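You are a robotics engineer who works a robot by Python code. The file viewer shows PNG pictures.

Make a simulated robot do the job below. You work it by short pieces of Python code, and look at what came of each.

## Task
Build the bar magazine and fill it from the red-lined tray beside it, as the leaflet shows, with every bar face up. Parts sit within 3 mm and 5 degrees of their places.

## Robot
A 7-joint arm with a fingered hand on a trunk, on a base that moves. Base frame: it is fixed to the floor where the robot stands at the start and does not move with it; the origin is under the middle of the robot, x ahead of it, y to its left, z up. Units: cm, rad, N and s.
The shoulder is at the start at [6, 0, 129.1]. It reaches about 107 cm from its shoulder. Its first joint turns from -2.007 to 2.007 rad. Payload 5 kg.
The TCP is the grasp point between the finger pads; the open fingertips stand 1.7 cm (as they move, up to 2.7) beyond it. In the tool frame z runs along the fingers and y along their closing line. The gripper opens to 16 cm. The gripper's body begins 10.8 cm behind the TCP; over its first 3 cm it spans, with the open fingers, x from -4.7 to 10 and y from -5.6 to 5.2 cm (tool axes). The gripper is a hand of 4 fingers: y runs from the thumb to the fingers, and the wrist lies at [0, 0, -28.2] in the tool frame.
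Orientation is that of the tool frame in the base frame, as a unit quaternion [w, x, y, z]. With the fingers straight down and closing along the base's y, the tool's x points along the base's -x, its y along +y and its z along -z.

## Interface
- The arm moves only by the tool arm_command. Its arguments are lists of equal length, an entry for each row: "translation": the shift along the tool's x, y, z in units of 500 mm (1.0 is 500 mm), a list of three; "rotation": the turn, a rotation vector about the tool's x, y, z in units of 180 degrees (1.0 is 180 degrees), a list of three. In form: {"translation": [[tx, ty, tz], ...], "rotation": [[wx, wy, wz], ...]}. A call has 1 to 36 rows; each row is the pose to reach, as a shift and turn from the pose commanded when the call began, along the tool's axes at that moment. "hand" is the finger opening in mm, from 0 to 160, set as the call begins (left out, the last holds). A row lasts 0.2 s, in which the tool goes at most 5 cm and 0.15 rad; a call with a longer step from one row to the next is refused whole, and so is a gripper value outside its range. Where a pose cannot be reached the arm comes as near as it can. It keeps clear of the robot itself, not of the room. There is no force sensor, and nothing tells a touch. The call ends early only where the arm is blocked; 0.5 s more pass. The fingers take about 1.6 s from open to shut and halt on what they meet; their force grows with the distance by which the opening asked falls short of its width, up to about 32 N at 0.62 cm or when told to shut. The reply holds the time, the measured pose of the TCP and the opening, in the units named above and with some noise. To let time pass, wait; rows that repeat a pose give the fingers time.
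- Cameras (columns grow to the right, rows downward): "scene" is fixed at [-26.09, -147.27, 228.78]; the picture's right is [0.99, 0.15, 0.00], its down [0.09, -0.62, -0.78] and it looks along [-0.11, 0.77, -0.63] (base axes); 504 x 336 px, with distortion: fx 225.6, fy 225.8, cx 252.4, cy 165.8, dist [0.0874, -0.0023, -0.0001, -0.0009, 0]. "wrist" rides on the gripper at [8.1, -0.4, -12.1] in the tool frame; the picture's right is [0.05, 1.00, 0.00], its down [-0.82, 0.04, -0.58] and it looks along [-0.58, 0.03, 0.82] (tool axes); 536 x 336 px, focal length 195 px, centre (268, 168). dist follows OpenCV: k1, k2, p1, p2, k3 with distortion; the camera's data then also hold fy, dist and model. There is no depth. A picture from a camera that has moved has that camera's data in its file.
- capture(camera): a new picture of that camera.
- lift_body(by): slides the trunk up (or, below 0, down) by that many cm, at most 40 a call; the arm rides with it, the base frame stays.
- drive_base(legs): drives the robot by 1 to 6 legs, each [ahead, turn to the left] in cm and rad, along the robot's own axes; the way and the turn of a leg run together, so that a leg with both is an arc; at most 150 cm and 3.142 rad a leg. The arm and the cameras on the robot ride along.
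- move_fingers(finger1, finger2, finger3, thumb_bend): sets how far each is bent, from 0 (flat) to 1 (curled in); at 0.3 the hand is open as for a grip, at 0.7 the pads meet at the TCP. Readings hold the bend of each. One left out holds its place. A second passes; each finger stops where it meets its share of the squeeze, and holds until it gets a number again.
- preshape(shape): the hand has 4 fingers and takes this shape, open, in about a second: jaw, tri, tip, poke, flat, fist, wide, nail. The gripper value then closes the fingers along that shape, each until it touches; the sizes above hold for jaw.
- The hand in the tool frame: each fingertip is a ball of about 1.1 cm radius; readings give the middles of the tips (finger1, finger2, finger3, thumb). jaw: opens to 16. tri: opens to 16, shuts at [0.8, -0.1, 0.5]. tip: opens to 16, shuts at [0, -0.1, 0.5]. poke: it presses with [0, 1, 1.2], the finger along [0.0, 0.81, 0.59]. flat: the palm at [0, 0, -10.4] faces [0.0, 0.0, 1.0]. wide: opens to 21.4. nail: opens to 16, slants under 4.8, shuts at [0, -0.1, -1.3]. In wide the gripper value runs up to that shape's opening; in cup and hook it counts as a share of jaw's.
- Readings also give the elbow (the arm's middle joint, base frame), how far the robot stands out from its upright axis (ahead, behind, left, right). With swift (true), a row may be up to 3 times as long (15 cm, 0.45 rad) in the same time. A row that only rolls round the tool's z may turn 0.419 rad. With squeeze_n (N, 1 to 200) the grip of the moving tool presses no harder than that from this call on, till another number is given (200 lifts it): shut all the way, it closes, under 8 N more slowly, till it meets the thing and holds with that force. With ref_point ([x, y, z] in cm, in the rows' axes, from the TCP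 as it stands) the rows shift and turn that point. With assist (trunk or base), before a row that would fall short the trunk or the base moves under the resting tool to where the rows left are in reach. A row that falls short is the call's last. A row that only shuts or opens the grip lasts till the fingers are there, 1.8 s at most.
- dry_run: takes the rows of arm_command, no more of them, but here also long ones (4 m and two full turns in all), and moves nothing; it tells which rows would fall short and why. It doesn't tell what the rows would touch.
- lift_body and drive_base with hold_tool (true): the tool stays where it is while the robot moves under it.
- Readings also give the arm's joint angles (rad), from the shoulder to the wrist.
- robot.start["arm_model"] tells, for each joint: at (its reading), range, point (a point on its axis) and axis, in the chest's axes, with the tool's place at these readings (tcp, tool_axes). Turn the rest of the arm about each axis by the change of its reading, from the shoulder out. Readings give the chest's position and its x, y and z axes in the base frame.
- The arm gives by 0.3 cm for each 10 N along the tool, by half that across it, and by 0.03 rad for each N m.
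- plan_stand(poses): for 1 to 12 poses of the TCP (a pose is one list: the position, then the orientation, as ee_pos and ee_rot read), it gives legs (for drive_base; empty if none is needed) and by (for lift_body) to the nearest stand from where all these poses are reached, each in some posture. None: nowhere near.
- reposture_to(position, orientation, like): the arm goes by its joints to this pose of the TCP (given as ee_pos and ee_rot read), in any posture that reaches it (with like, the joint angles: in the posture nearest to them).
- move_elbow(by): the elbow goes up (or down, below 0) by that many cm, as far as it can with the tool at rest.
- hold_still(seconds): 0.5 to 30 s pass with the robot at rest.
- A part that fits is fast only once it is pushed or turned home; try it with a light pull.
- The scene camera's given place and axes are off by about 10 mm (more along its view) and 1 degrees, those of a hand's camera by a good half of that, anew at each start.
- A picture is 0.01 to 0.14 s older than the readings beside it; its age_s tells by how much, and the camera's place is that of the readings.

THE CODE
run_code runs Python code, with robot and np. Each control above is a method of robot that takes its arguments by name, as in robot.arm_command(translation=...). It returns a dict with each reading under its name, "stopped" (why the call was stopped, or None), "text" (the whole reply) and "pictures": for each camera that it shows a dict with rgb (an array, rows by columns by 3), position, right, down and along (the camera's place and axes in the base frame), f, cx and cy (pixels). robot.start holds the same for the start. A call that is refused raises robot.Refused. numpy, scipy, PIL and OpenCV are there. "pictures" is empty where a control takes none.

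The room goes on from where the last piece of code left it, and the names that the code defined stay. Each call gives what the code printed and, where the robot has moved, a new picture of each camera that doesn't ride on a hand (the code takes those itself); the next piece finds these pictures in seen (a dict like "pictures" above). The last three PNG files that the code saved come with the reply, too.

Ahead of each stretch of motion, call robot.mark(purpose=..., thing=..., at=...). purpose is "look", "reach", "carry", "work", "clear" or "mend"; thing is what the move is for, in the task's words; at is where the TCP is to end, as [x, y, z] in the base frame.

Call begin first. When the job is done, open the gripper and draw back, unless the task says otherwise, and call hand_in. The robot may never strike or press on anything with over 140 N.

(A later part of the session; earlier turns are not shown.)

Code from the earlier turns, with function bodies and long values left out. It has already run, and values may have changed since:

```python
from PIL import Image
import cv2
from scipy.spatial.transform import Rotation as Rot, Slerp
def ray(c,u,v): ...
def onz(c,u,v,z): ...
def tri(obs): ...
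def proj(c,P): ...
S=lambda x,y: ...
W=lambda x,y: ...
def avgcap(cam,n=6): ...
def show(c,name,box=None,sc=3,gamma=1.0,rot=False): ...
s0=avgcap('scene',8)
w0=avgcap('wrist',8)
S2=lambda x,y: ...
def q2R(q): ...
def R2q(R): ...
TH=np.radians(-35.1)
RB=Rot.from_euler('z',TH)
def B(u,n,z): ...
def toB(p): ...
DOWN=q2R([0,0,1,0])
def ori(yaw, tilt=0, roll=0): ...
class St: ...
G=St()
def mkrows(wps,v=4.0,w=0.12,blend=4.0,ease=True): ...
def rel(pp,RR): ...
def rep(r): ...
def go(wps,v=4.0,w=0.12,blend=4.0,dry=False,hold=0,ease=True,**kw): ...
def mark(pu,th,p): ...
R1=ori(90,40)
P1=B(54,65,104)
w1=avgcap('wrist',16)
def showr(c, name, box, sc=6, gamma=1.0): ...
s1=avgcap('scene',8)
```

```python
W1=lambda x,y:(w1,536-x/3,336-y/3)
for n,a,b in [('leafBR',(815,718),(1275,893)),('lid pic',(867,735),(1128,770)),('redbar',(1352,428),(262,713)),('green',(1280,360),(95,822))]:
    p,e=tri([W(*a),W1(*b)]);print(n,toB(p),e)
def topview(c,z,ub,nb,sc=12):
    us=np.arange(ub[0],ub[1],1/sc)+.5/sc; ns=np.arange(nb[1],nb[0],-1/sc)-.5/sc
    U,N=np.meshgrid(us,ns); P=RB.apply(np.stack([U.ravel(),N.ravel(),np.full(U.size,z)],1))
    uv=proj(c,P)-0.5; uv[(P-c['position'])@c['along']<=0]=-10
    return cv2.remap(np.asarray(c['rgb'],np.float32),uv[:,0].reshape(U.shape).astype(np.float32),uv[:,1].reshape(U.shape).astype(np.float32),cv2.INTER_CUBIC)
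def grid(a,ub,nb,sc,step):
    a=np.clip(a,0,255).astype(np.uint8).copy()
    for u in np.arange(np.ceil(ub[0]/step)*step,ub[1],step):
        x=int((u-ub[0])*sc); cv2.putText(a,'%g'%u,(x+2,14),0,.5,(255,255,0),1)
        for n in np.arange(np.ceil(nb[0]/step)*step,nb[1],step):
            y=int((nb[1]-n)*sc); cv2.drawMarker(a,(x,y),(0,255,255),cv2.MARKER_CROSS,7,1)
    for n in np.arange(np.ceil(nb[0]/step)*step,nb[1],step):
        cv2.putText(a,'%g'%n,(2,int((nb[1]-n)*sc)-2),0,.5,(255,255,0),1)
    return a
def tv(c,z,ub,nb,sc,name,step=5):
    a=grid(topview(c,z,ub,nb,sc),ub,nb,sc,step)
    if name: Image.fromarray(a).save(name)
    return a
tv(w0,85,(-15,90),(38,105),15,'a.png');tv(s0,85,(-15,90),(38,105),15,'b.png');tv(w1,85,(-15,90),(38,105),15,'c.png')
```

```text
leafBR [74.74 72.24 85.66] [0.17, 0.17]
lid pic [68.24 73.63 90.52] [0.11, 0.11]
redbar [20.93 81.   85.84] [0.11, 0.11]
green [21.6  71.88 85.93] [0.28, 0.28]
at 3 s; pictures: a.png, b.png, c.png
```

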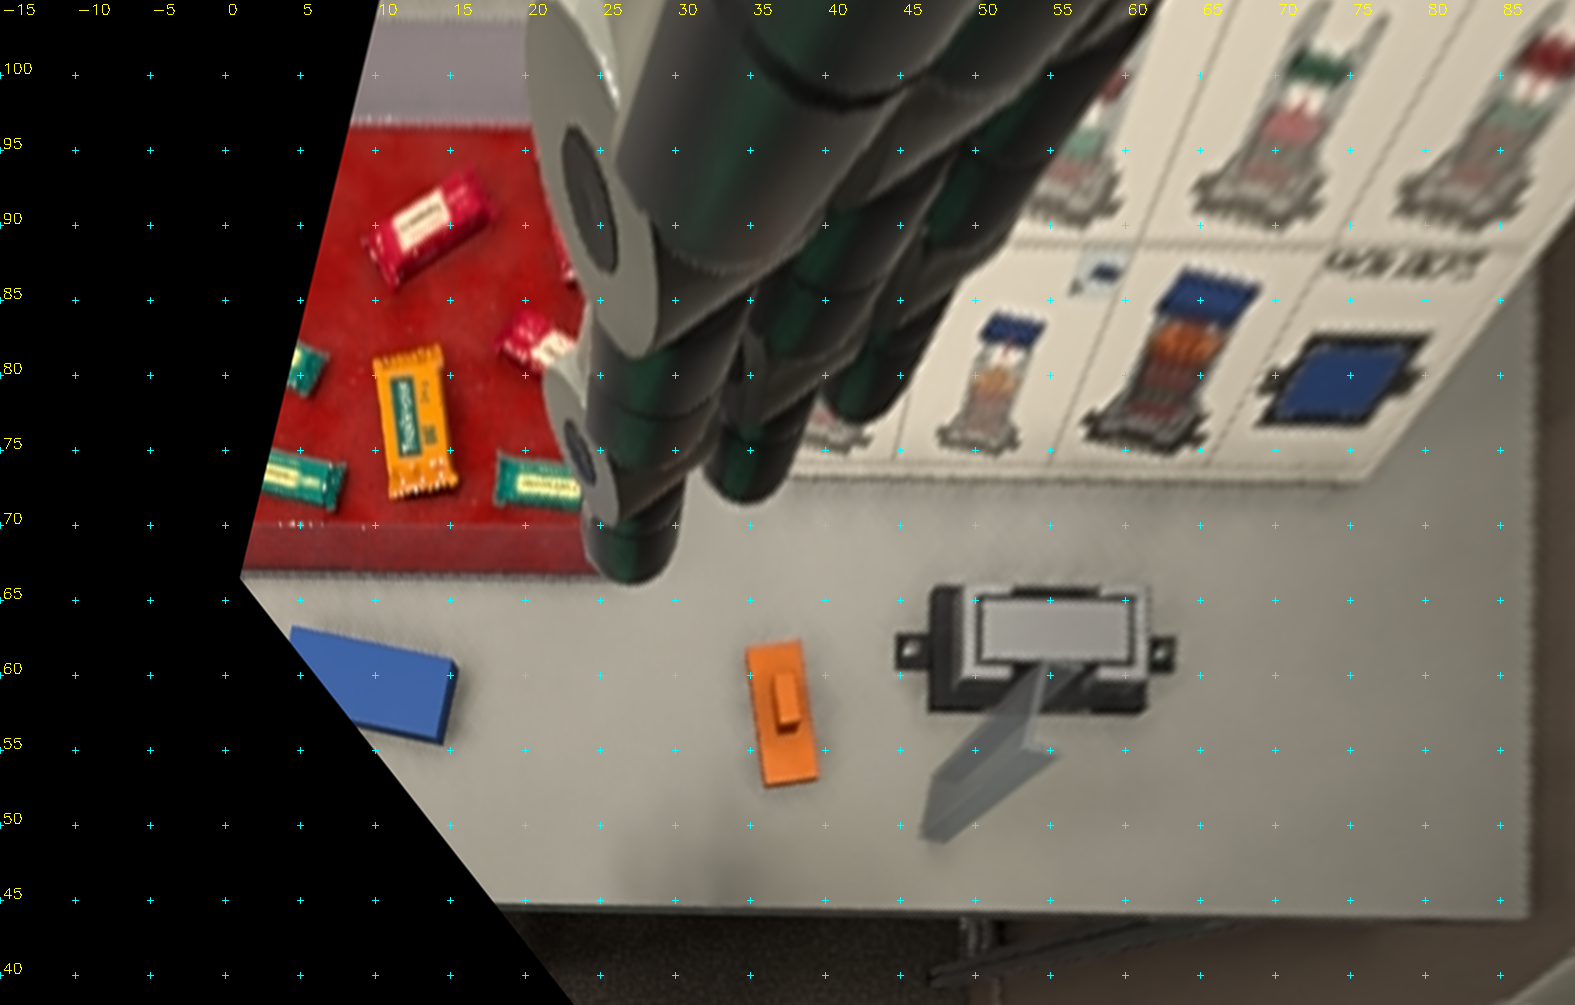

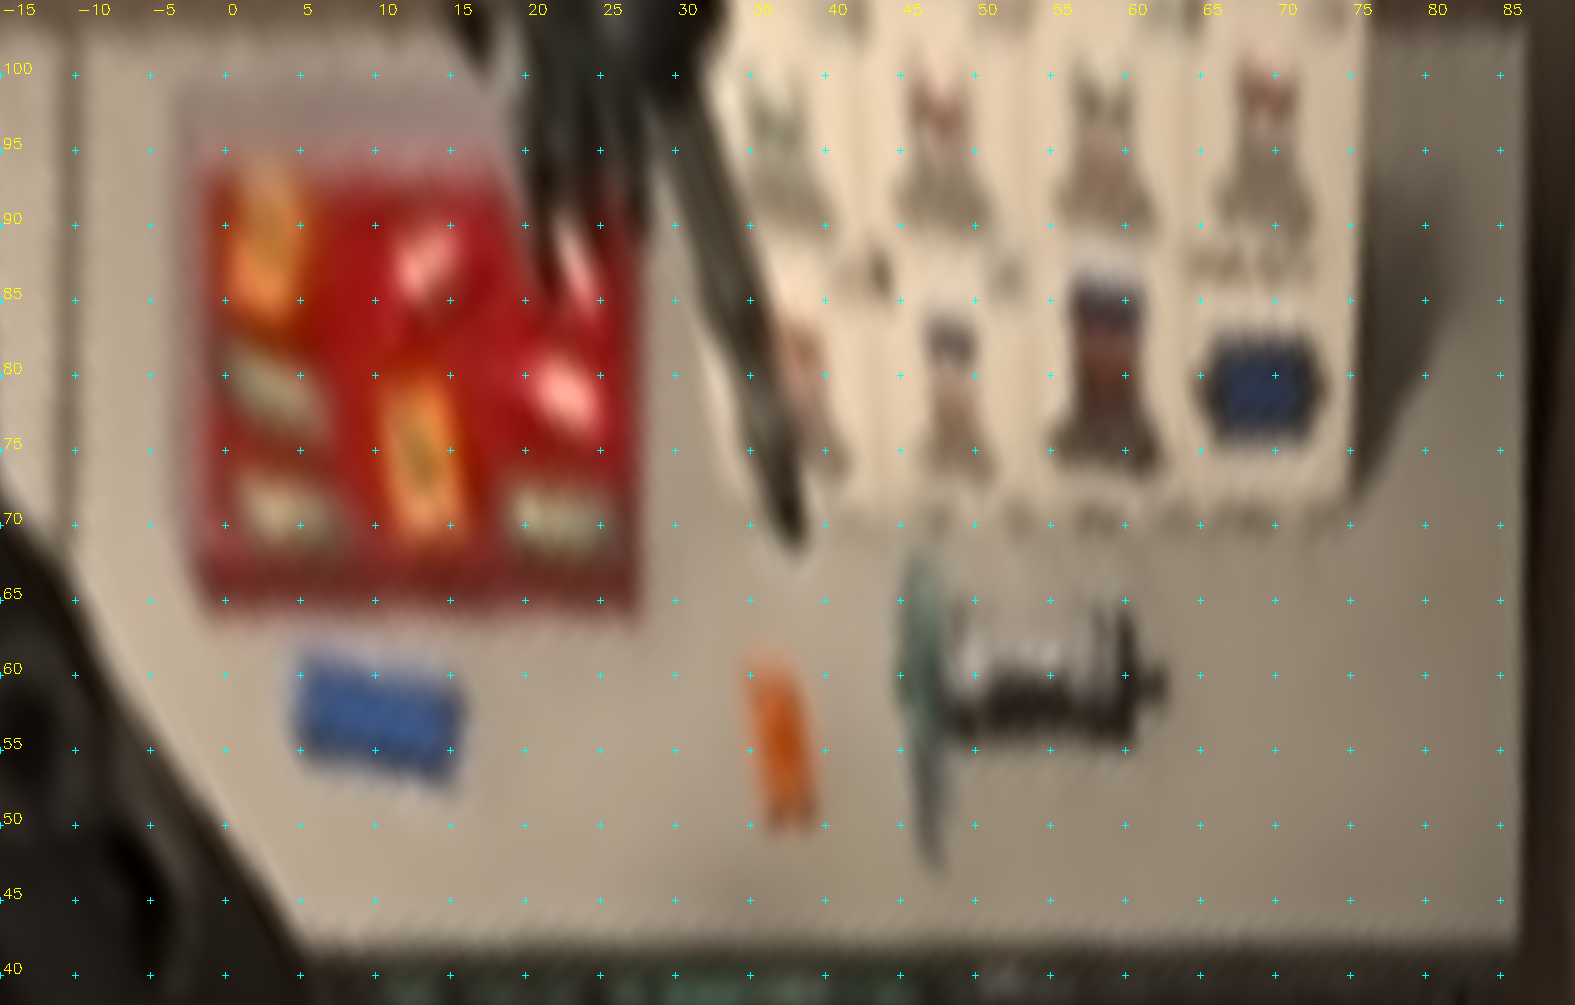

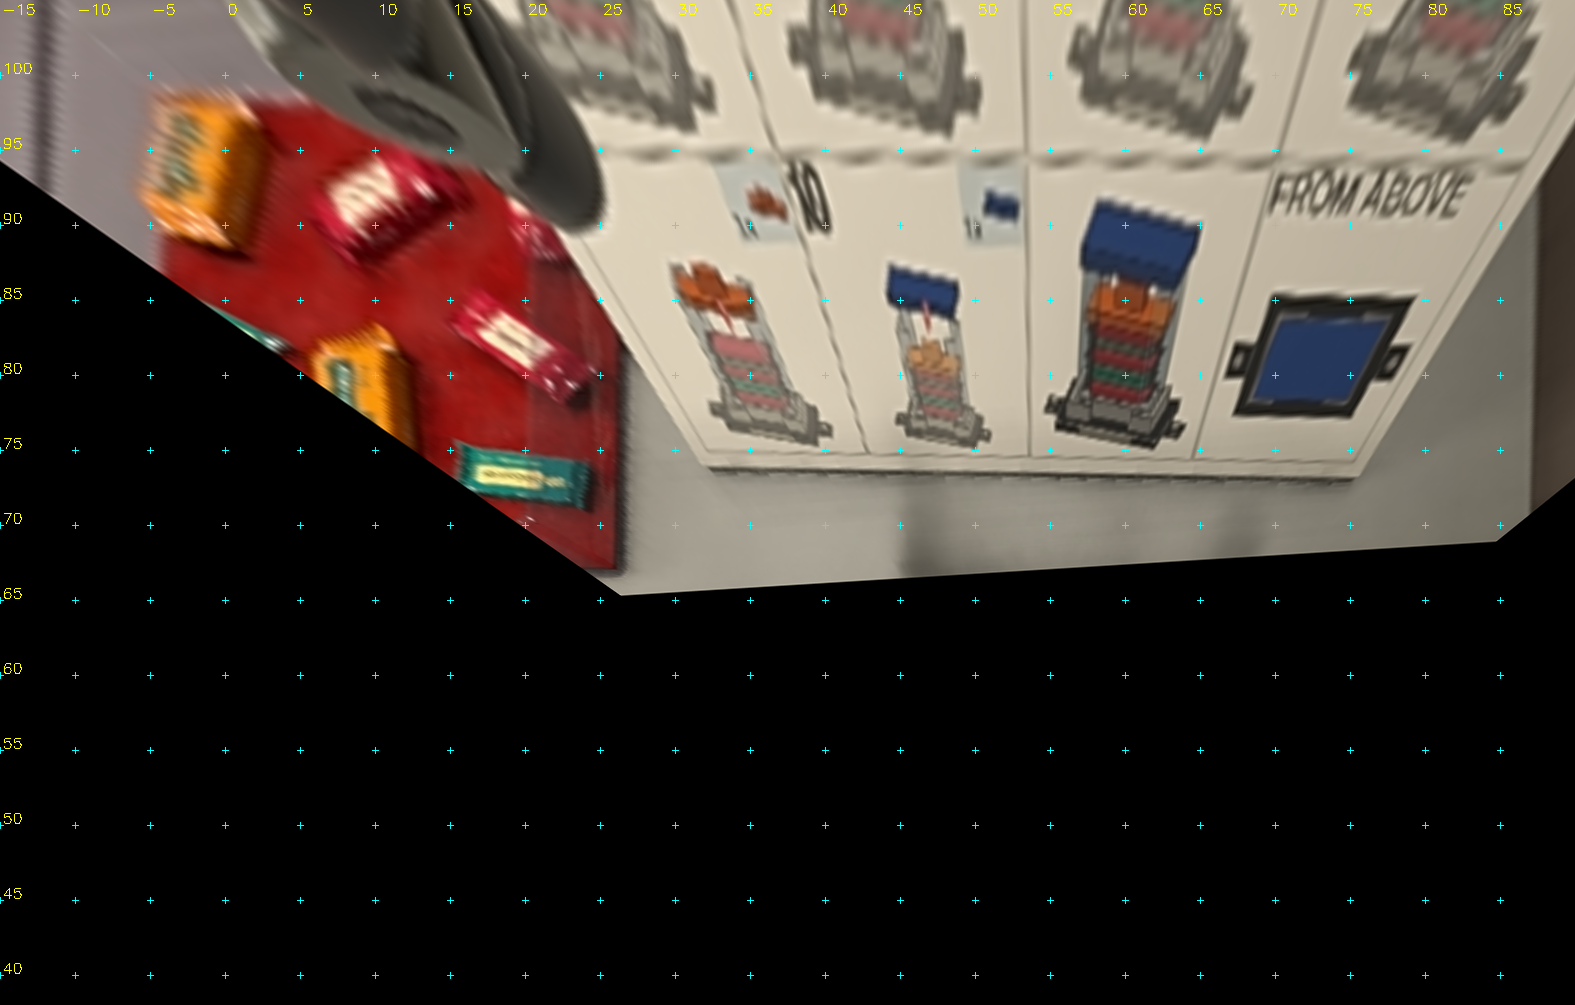

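```python
P2=B(46,52,106); R2=ori(-10)
mark('reach','first channel',P2)
go([(P2,R2)],hand=90)
w2=avgcap('wrist',8)
r=robot.drive_base(legs=[[33,0],[0,0.85]],hold_tool=True); print(r['text'])
w3=avgcap('wrist',8)
show(w3,'w.png',None,3,1.0,True)
s2=avgcap('scene',8)
show(s2,'s0.png',(280,110,460,230),8,0.7)
```

```text
t 6.6 stop None B [ 46.07  52.02 105.98] err(B) [ 0.07  0.02 -0.02] rot err deg [-0.06 -0.25 -0.08] open 8.96 q [-0.398, 0.777, -0.211, 1.442, -0.119, 1.103, -0.941] elb [ 21.64  28.43 154.07]
t: 20.9
ee_pos: [67.43, 16.58, 105.95]
ee_rot: [0.001, 0.377, 0.926, 0.0]
opening: 8.96
shape: jaw
bend: [0.48, 0.48, 0.48, 0.48]
fingertips: [[3.03, 5.49, 0.61], [0.0, 5.47, 0.62], [-2.94, 5.54, 0.6], [0.0, -5.85, 0.45]]
joint angles: [-0.066, 0.223, -0.613, 2.443, 0.096, 0.613, -0.833]
elbow: [44.73, 13.04, 166.04]
trunk travel left (down, up): [-89.9, 9.1]
robot x, y, heading: [31.97, 0.05, 0.875]
stands out: [44.5, 30.2, 34.5, 34.5]
chest position: [31.96, 0.1, 129.05]
chest axes: [[0.6407, 0.7678, -0.0001], [-0.7678, 0.6407, 0.0], [0.0001, 0.0, 1.0]]
at 21 s; pictures: scene, w.png, s0.png
```

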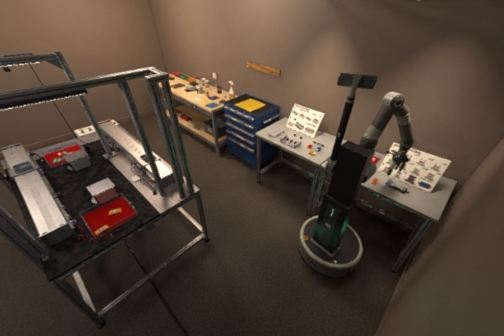

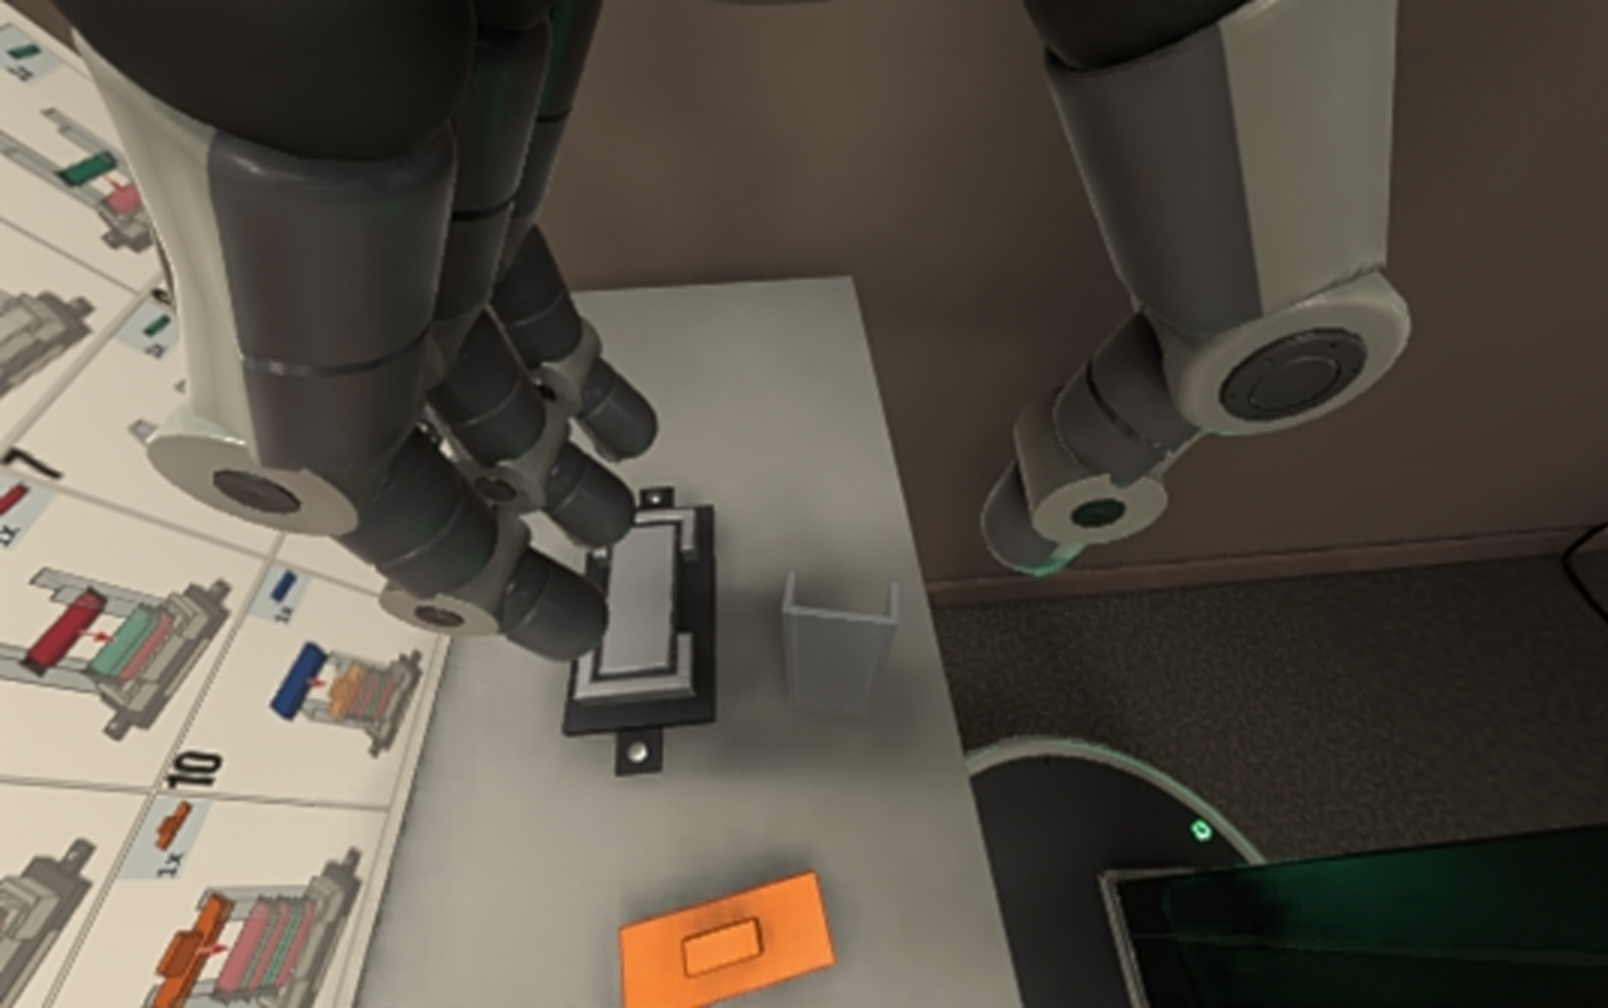

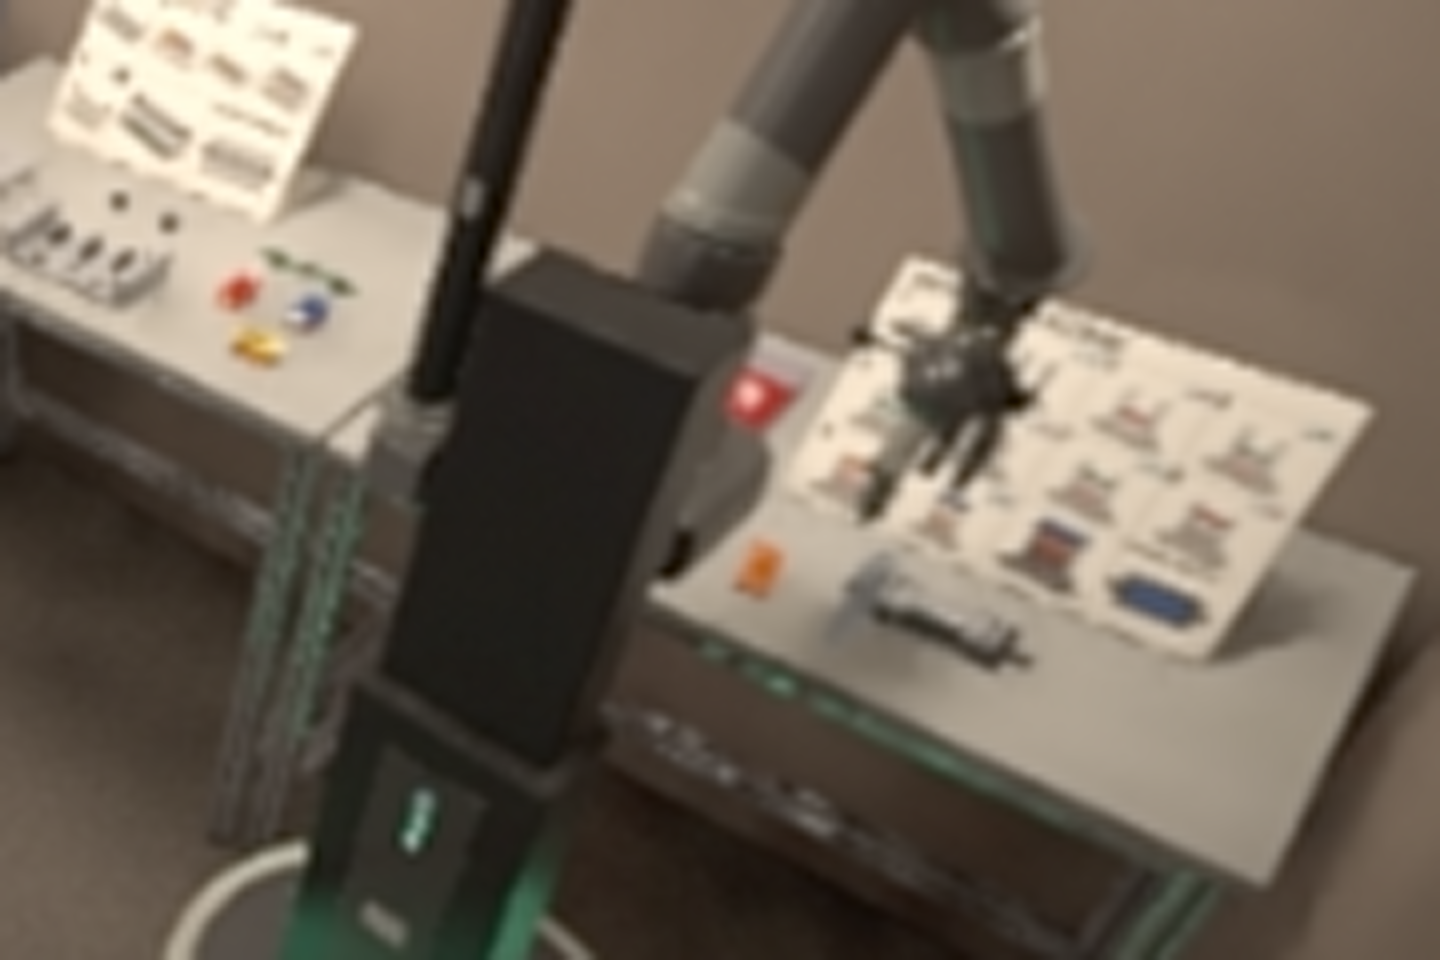

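```python
r=robot.capture(camera='wrist'); print(r.keys())
rs=[robot.capture(camera='wrist') for i in range(10)]
print(np.array([x['pictures']['wrist']['position'] for x in rs]).std(0), np.array([x['pictures']['wrist']['along'] for x in rs]).std(0)*1000)
print([x.get('ee_pos') for x in rs][:4])
print(toB(w2['position']),toB(w3['position']))
for n,a,b in [('leafBR',(815,718),(1275,893))]:
    pass
# leaflet plane
pBR=tri([W(815,718),W1(1275,893)])[0]; print(toB(pBR))
def rect(c,O,ex,ey,xb,yb,sc):
    xs=np.arange(xb[0],xb[1],1/sc)+.5/sc; ys=np.arange(yb[1],yb[0],-1/sc)-.5/sc
    X,Y=np.meshgrid(xs,ys); P=O+X.reshape(-1,1)*ex+Y.reshape(-1,1)*ey
    uv=proj(c,P)-0.5; uv[(P-c['position'])@c['along']<=0]=-10
    return cv2.remap(np.asarray(c['rgb'],np.float32),uv[:,0].reshape(X.shape).astype(np.float32),uv[:,1].reshape(X.shape).astype(np.float32),cv2.INTER_CUBIC)
lean=np.radians(15)
LO=B(74.7,72.3,85.6); Lx=B(1,-0.01,0); Ly=B(0,np.sin(lean),np.cos(lean))
ims=[rect(c,LO,Lx,Ly,(-45,2),(-2,31),16) for c in (w0,w1,w2,w3)]
Image.fromarray(np.clip(np.vstack([np.hstack(ims[:2]),np.hstack(ims[2:])]),0,255).astype(np.uint8)).save('a.png')
```

```text
dict_keys(['stopped', 'text', 'taken', 'pictures'])
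[0. 0. 0.] [0. 0. 0.]
[None, None, None, None]
[ 37.98  53.16 118.04] [ 37.56  53.32 117.95]
[74.74 72.24 85.66]
at 21 s; pictures: a.png
```

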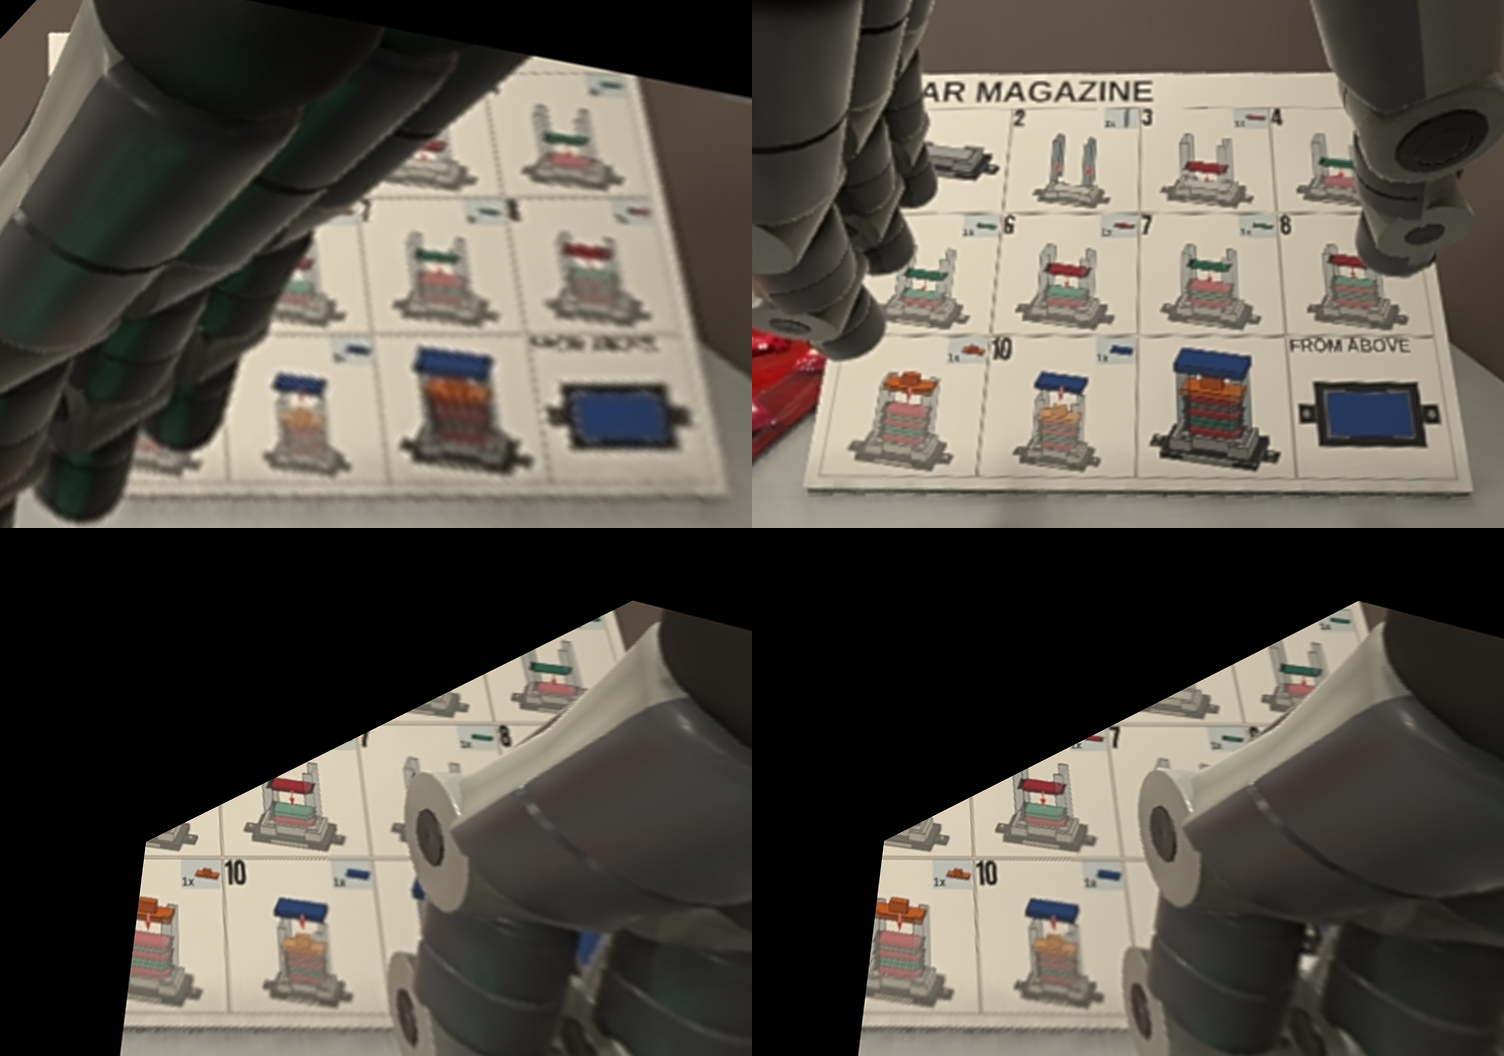

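```python
lean=np.radians(31)
Ly=B(0,np.sin(lean),np.cos(lean))
ims=[rect(c,LO,Lx,Ly,(-45,2),(-2,33),16) for c in (w0,w1,w2,w3)]
Image.fromarray(np.clip(np.vstack([np.hstack(ims[:2]),np.hstack(ims[2:])]),0,255).astype(np.uint8)).save('a.png')
show(w3,'b.png',(225,50,365,185),9)
show(w2,'c.png',(225,50,365,185),9)
```

```text
at 21 s; pictures: a.png, b.png, c.png
```

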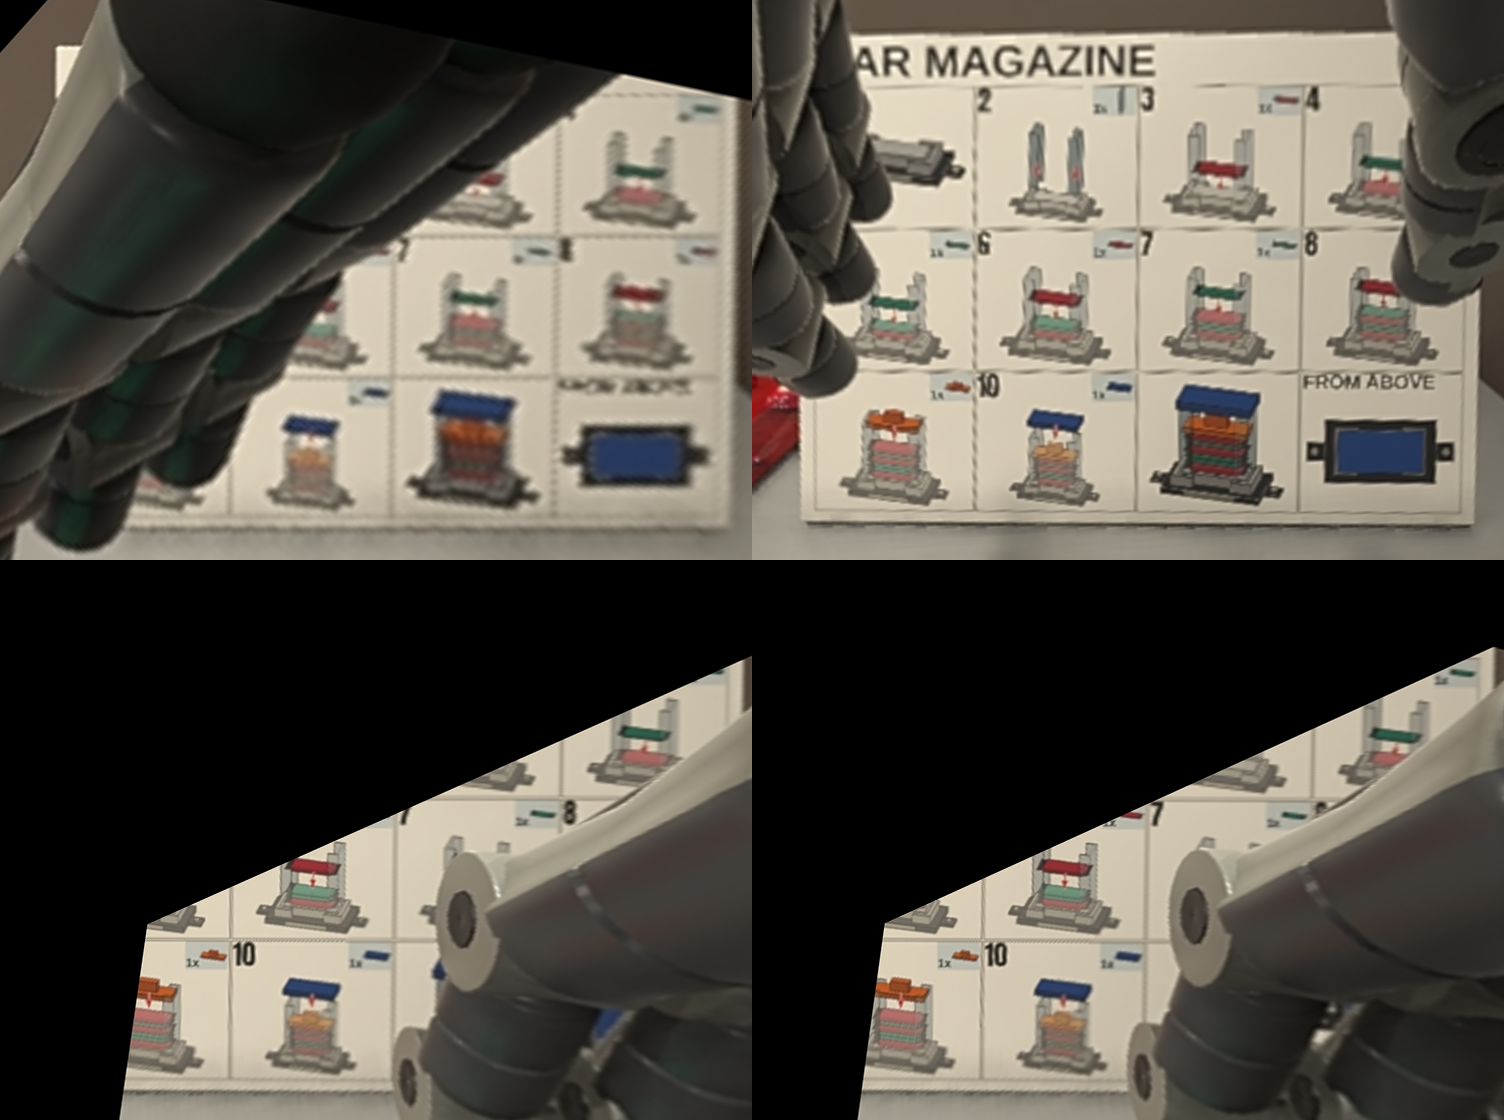

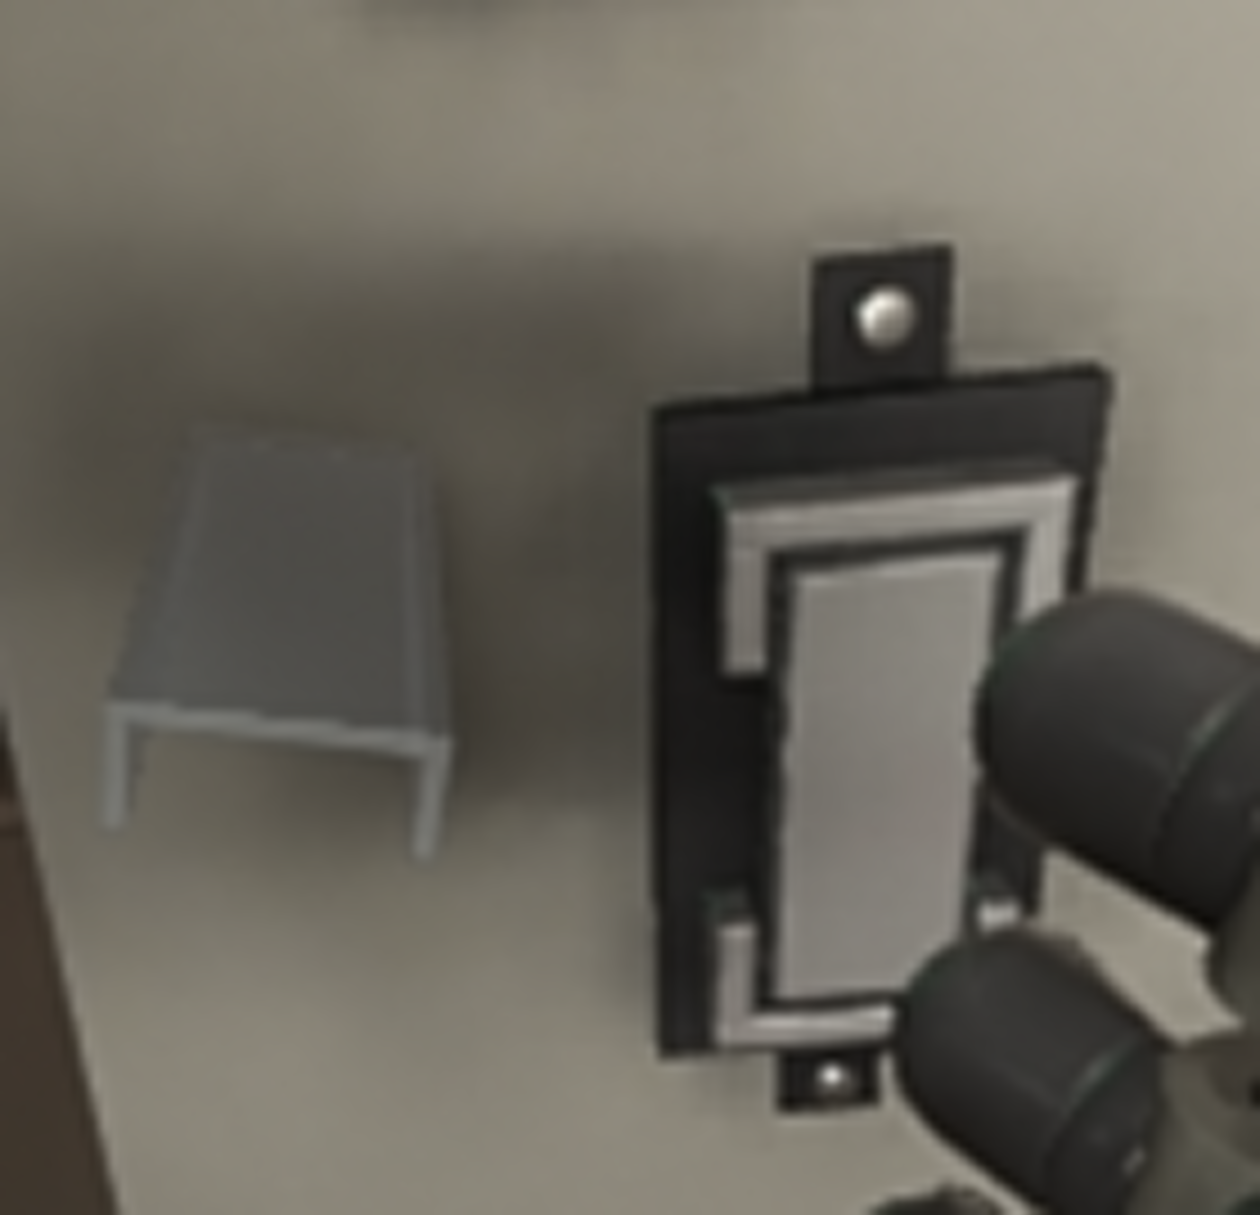

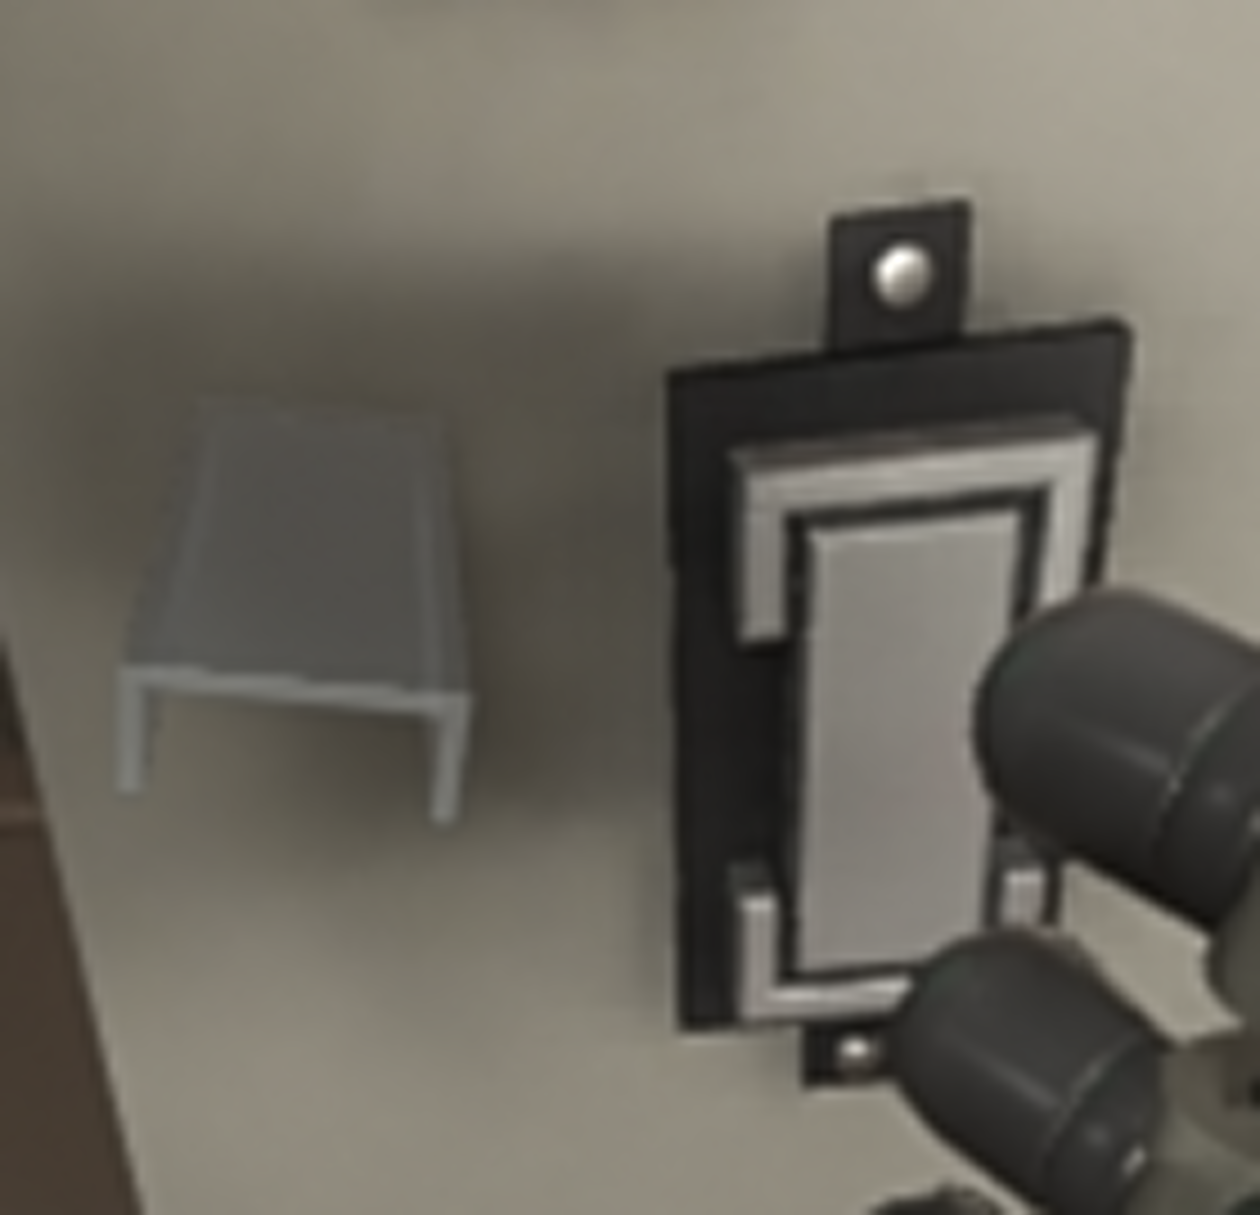

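```python
from scipy.optimize import least_squares
VIEWS={'w0':w0,'w1':w1,'w2':w2,'w3':w3}
sc=16
def g(a): 
    a=cv2.GaussianBlur(a,(0,0),1.5); return a
imsg=[g(a) for a in ims]
def L3(x,y): return LO+(-45+x/sc)*Lx+(33-y/sc)*Ly
# patch centres in rectified w1 (ref), and which views see them
pat=[((311,445),[0,2,3],50),((468,445),[0],60),((636,452),[0],60),((474,320),[0],55),((638,320),[0],50),((312,325),[2,3],50),((225,393),[2,3],32),((375,390),[0,2,3],24),((535,252),[0,2,3],26),((615,190),[0,2,3],30),((165,470),[2,3],35),((311,490),[0,2,3],35)]
OBS=[]  # (point name, view, u, v)
for i,((x,y),vs,h) in enumerate(pat):
    T=imsg[1][y-h:y+h,x-h:x+h]
    OBS.append(('L%d'%i,'w1',*proj(w1,L3(x,y))[0]))
    for k in vs:
        m=20; Im=np.pad(imsg[k],((m,m),(m,m),(0,0)),mode='edge')[y-h:y+h+2*m,x-h:x+h+2*m]
        res=cv2.matchTemplate(Im,T,cv2.TM_CCOEFF_NORMED); j,i2=np.unravel_index(res.argmax(),res.shape)
        if min(j,i2)==0 or max(j,i2)==2*m: continue
        dx=i2-m+0.5*(res[j,i2-1]-res[j,i2+1])/(res[j,i2-1]-2*res[j,i2]+res[j,i2+1]); dy=j-m+0.5*(res[j-1,i2]-res[j+1,i2])/(res[j-1,i2]-2*res[j,i2]+res[j+1,i2])
        print(i,k,round(res.max(),2),round(dx,1),round(dy,1))
        if res.max()>0.8: OBS.append(('L%d'%i,'w%d'%k,*proj(VIEWS['w%d'%k],L3(x+dx,y+dy))[0]))
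show(w0,'a.png',(250,105,360,215),12)
show(w3,'b.png',(245,0,345,60),14)
```

```text
0 0 0.99 7.4 5.3
0 2 0.99 8.1 8.5
0 3 0.99 7.6 9.2
1 0 0.98 7.5 4.8
2 0 0.98 7.4 4.2
3 0 0.98 7.8 5.7
4 0 0.55 5.4 5.6
5 2 0.56 10.1 9.5
5 3 0.79 9.6 10.1
6 2 0.98 8.0 8.4
6 3 0.98 7.8 9.0
7 0 0.97 8.1 5.6
7 2 0.98 9.2 8.6
7 3 0.98 8.5 9.5
8 0 0.93 7.1 6.7
8 2 0.93 10.7 9.1
8 3 0.7 9.4 10.4
9 0 0.98 7.2 7.8
9 2 0.96 10.8 9.9
9 3 0.84 9.5 11.7
10 2 0.99 6.7 8.5
10 3 0.99 6.5 8.8
11 0 0.97 7.2 5.1
11 2 0.98 8.1 8.8
11 3 0.98 7.5 9.2
at 21 s; pictures: a.png, b.png
```

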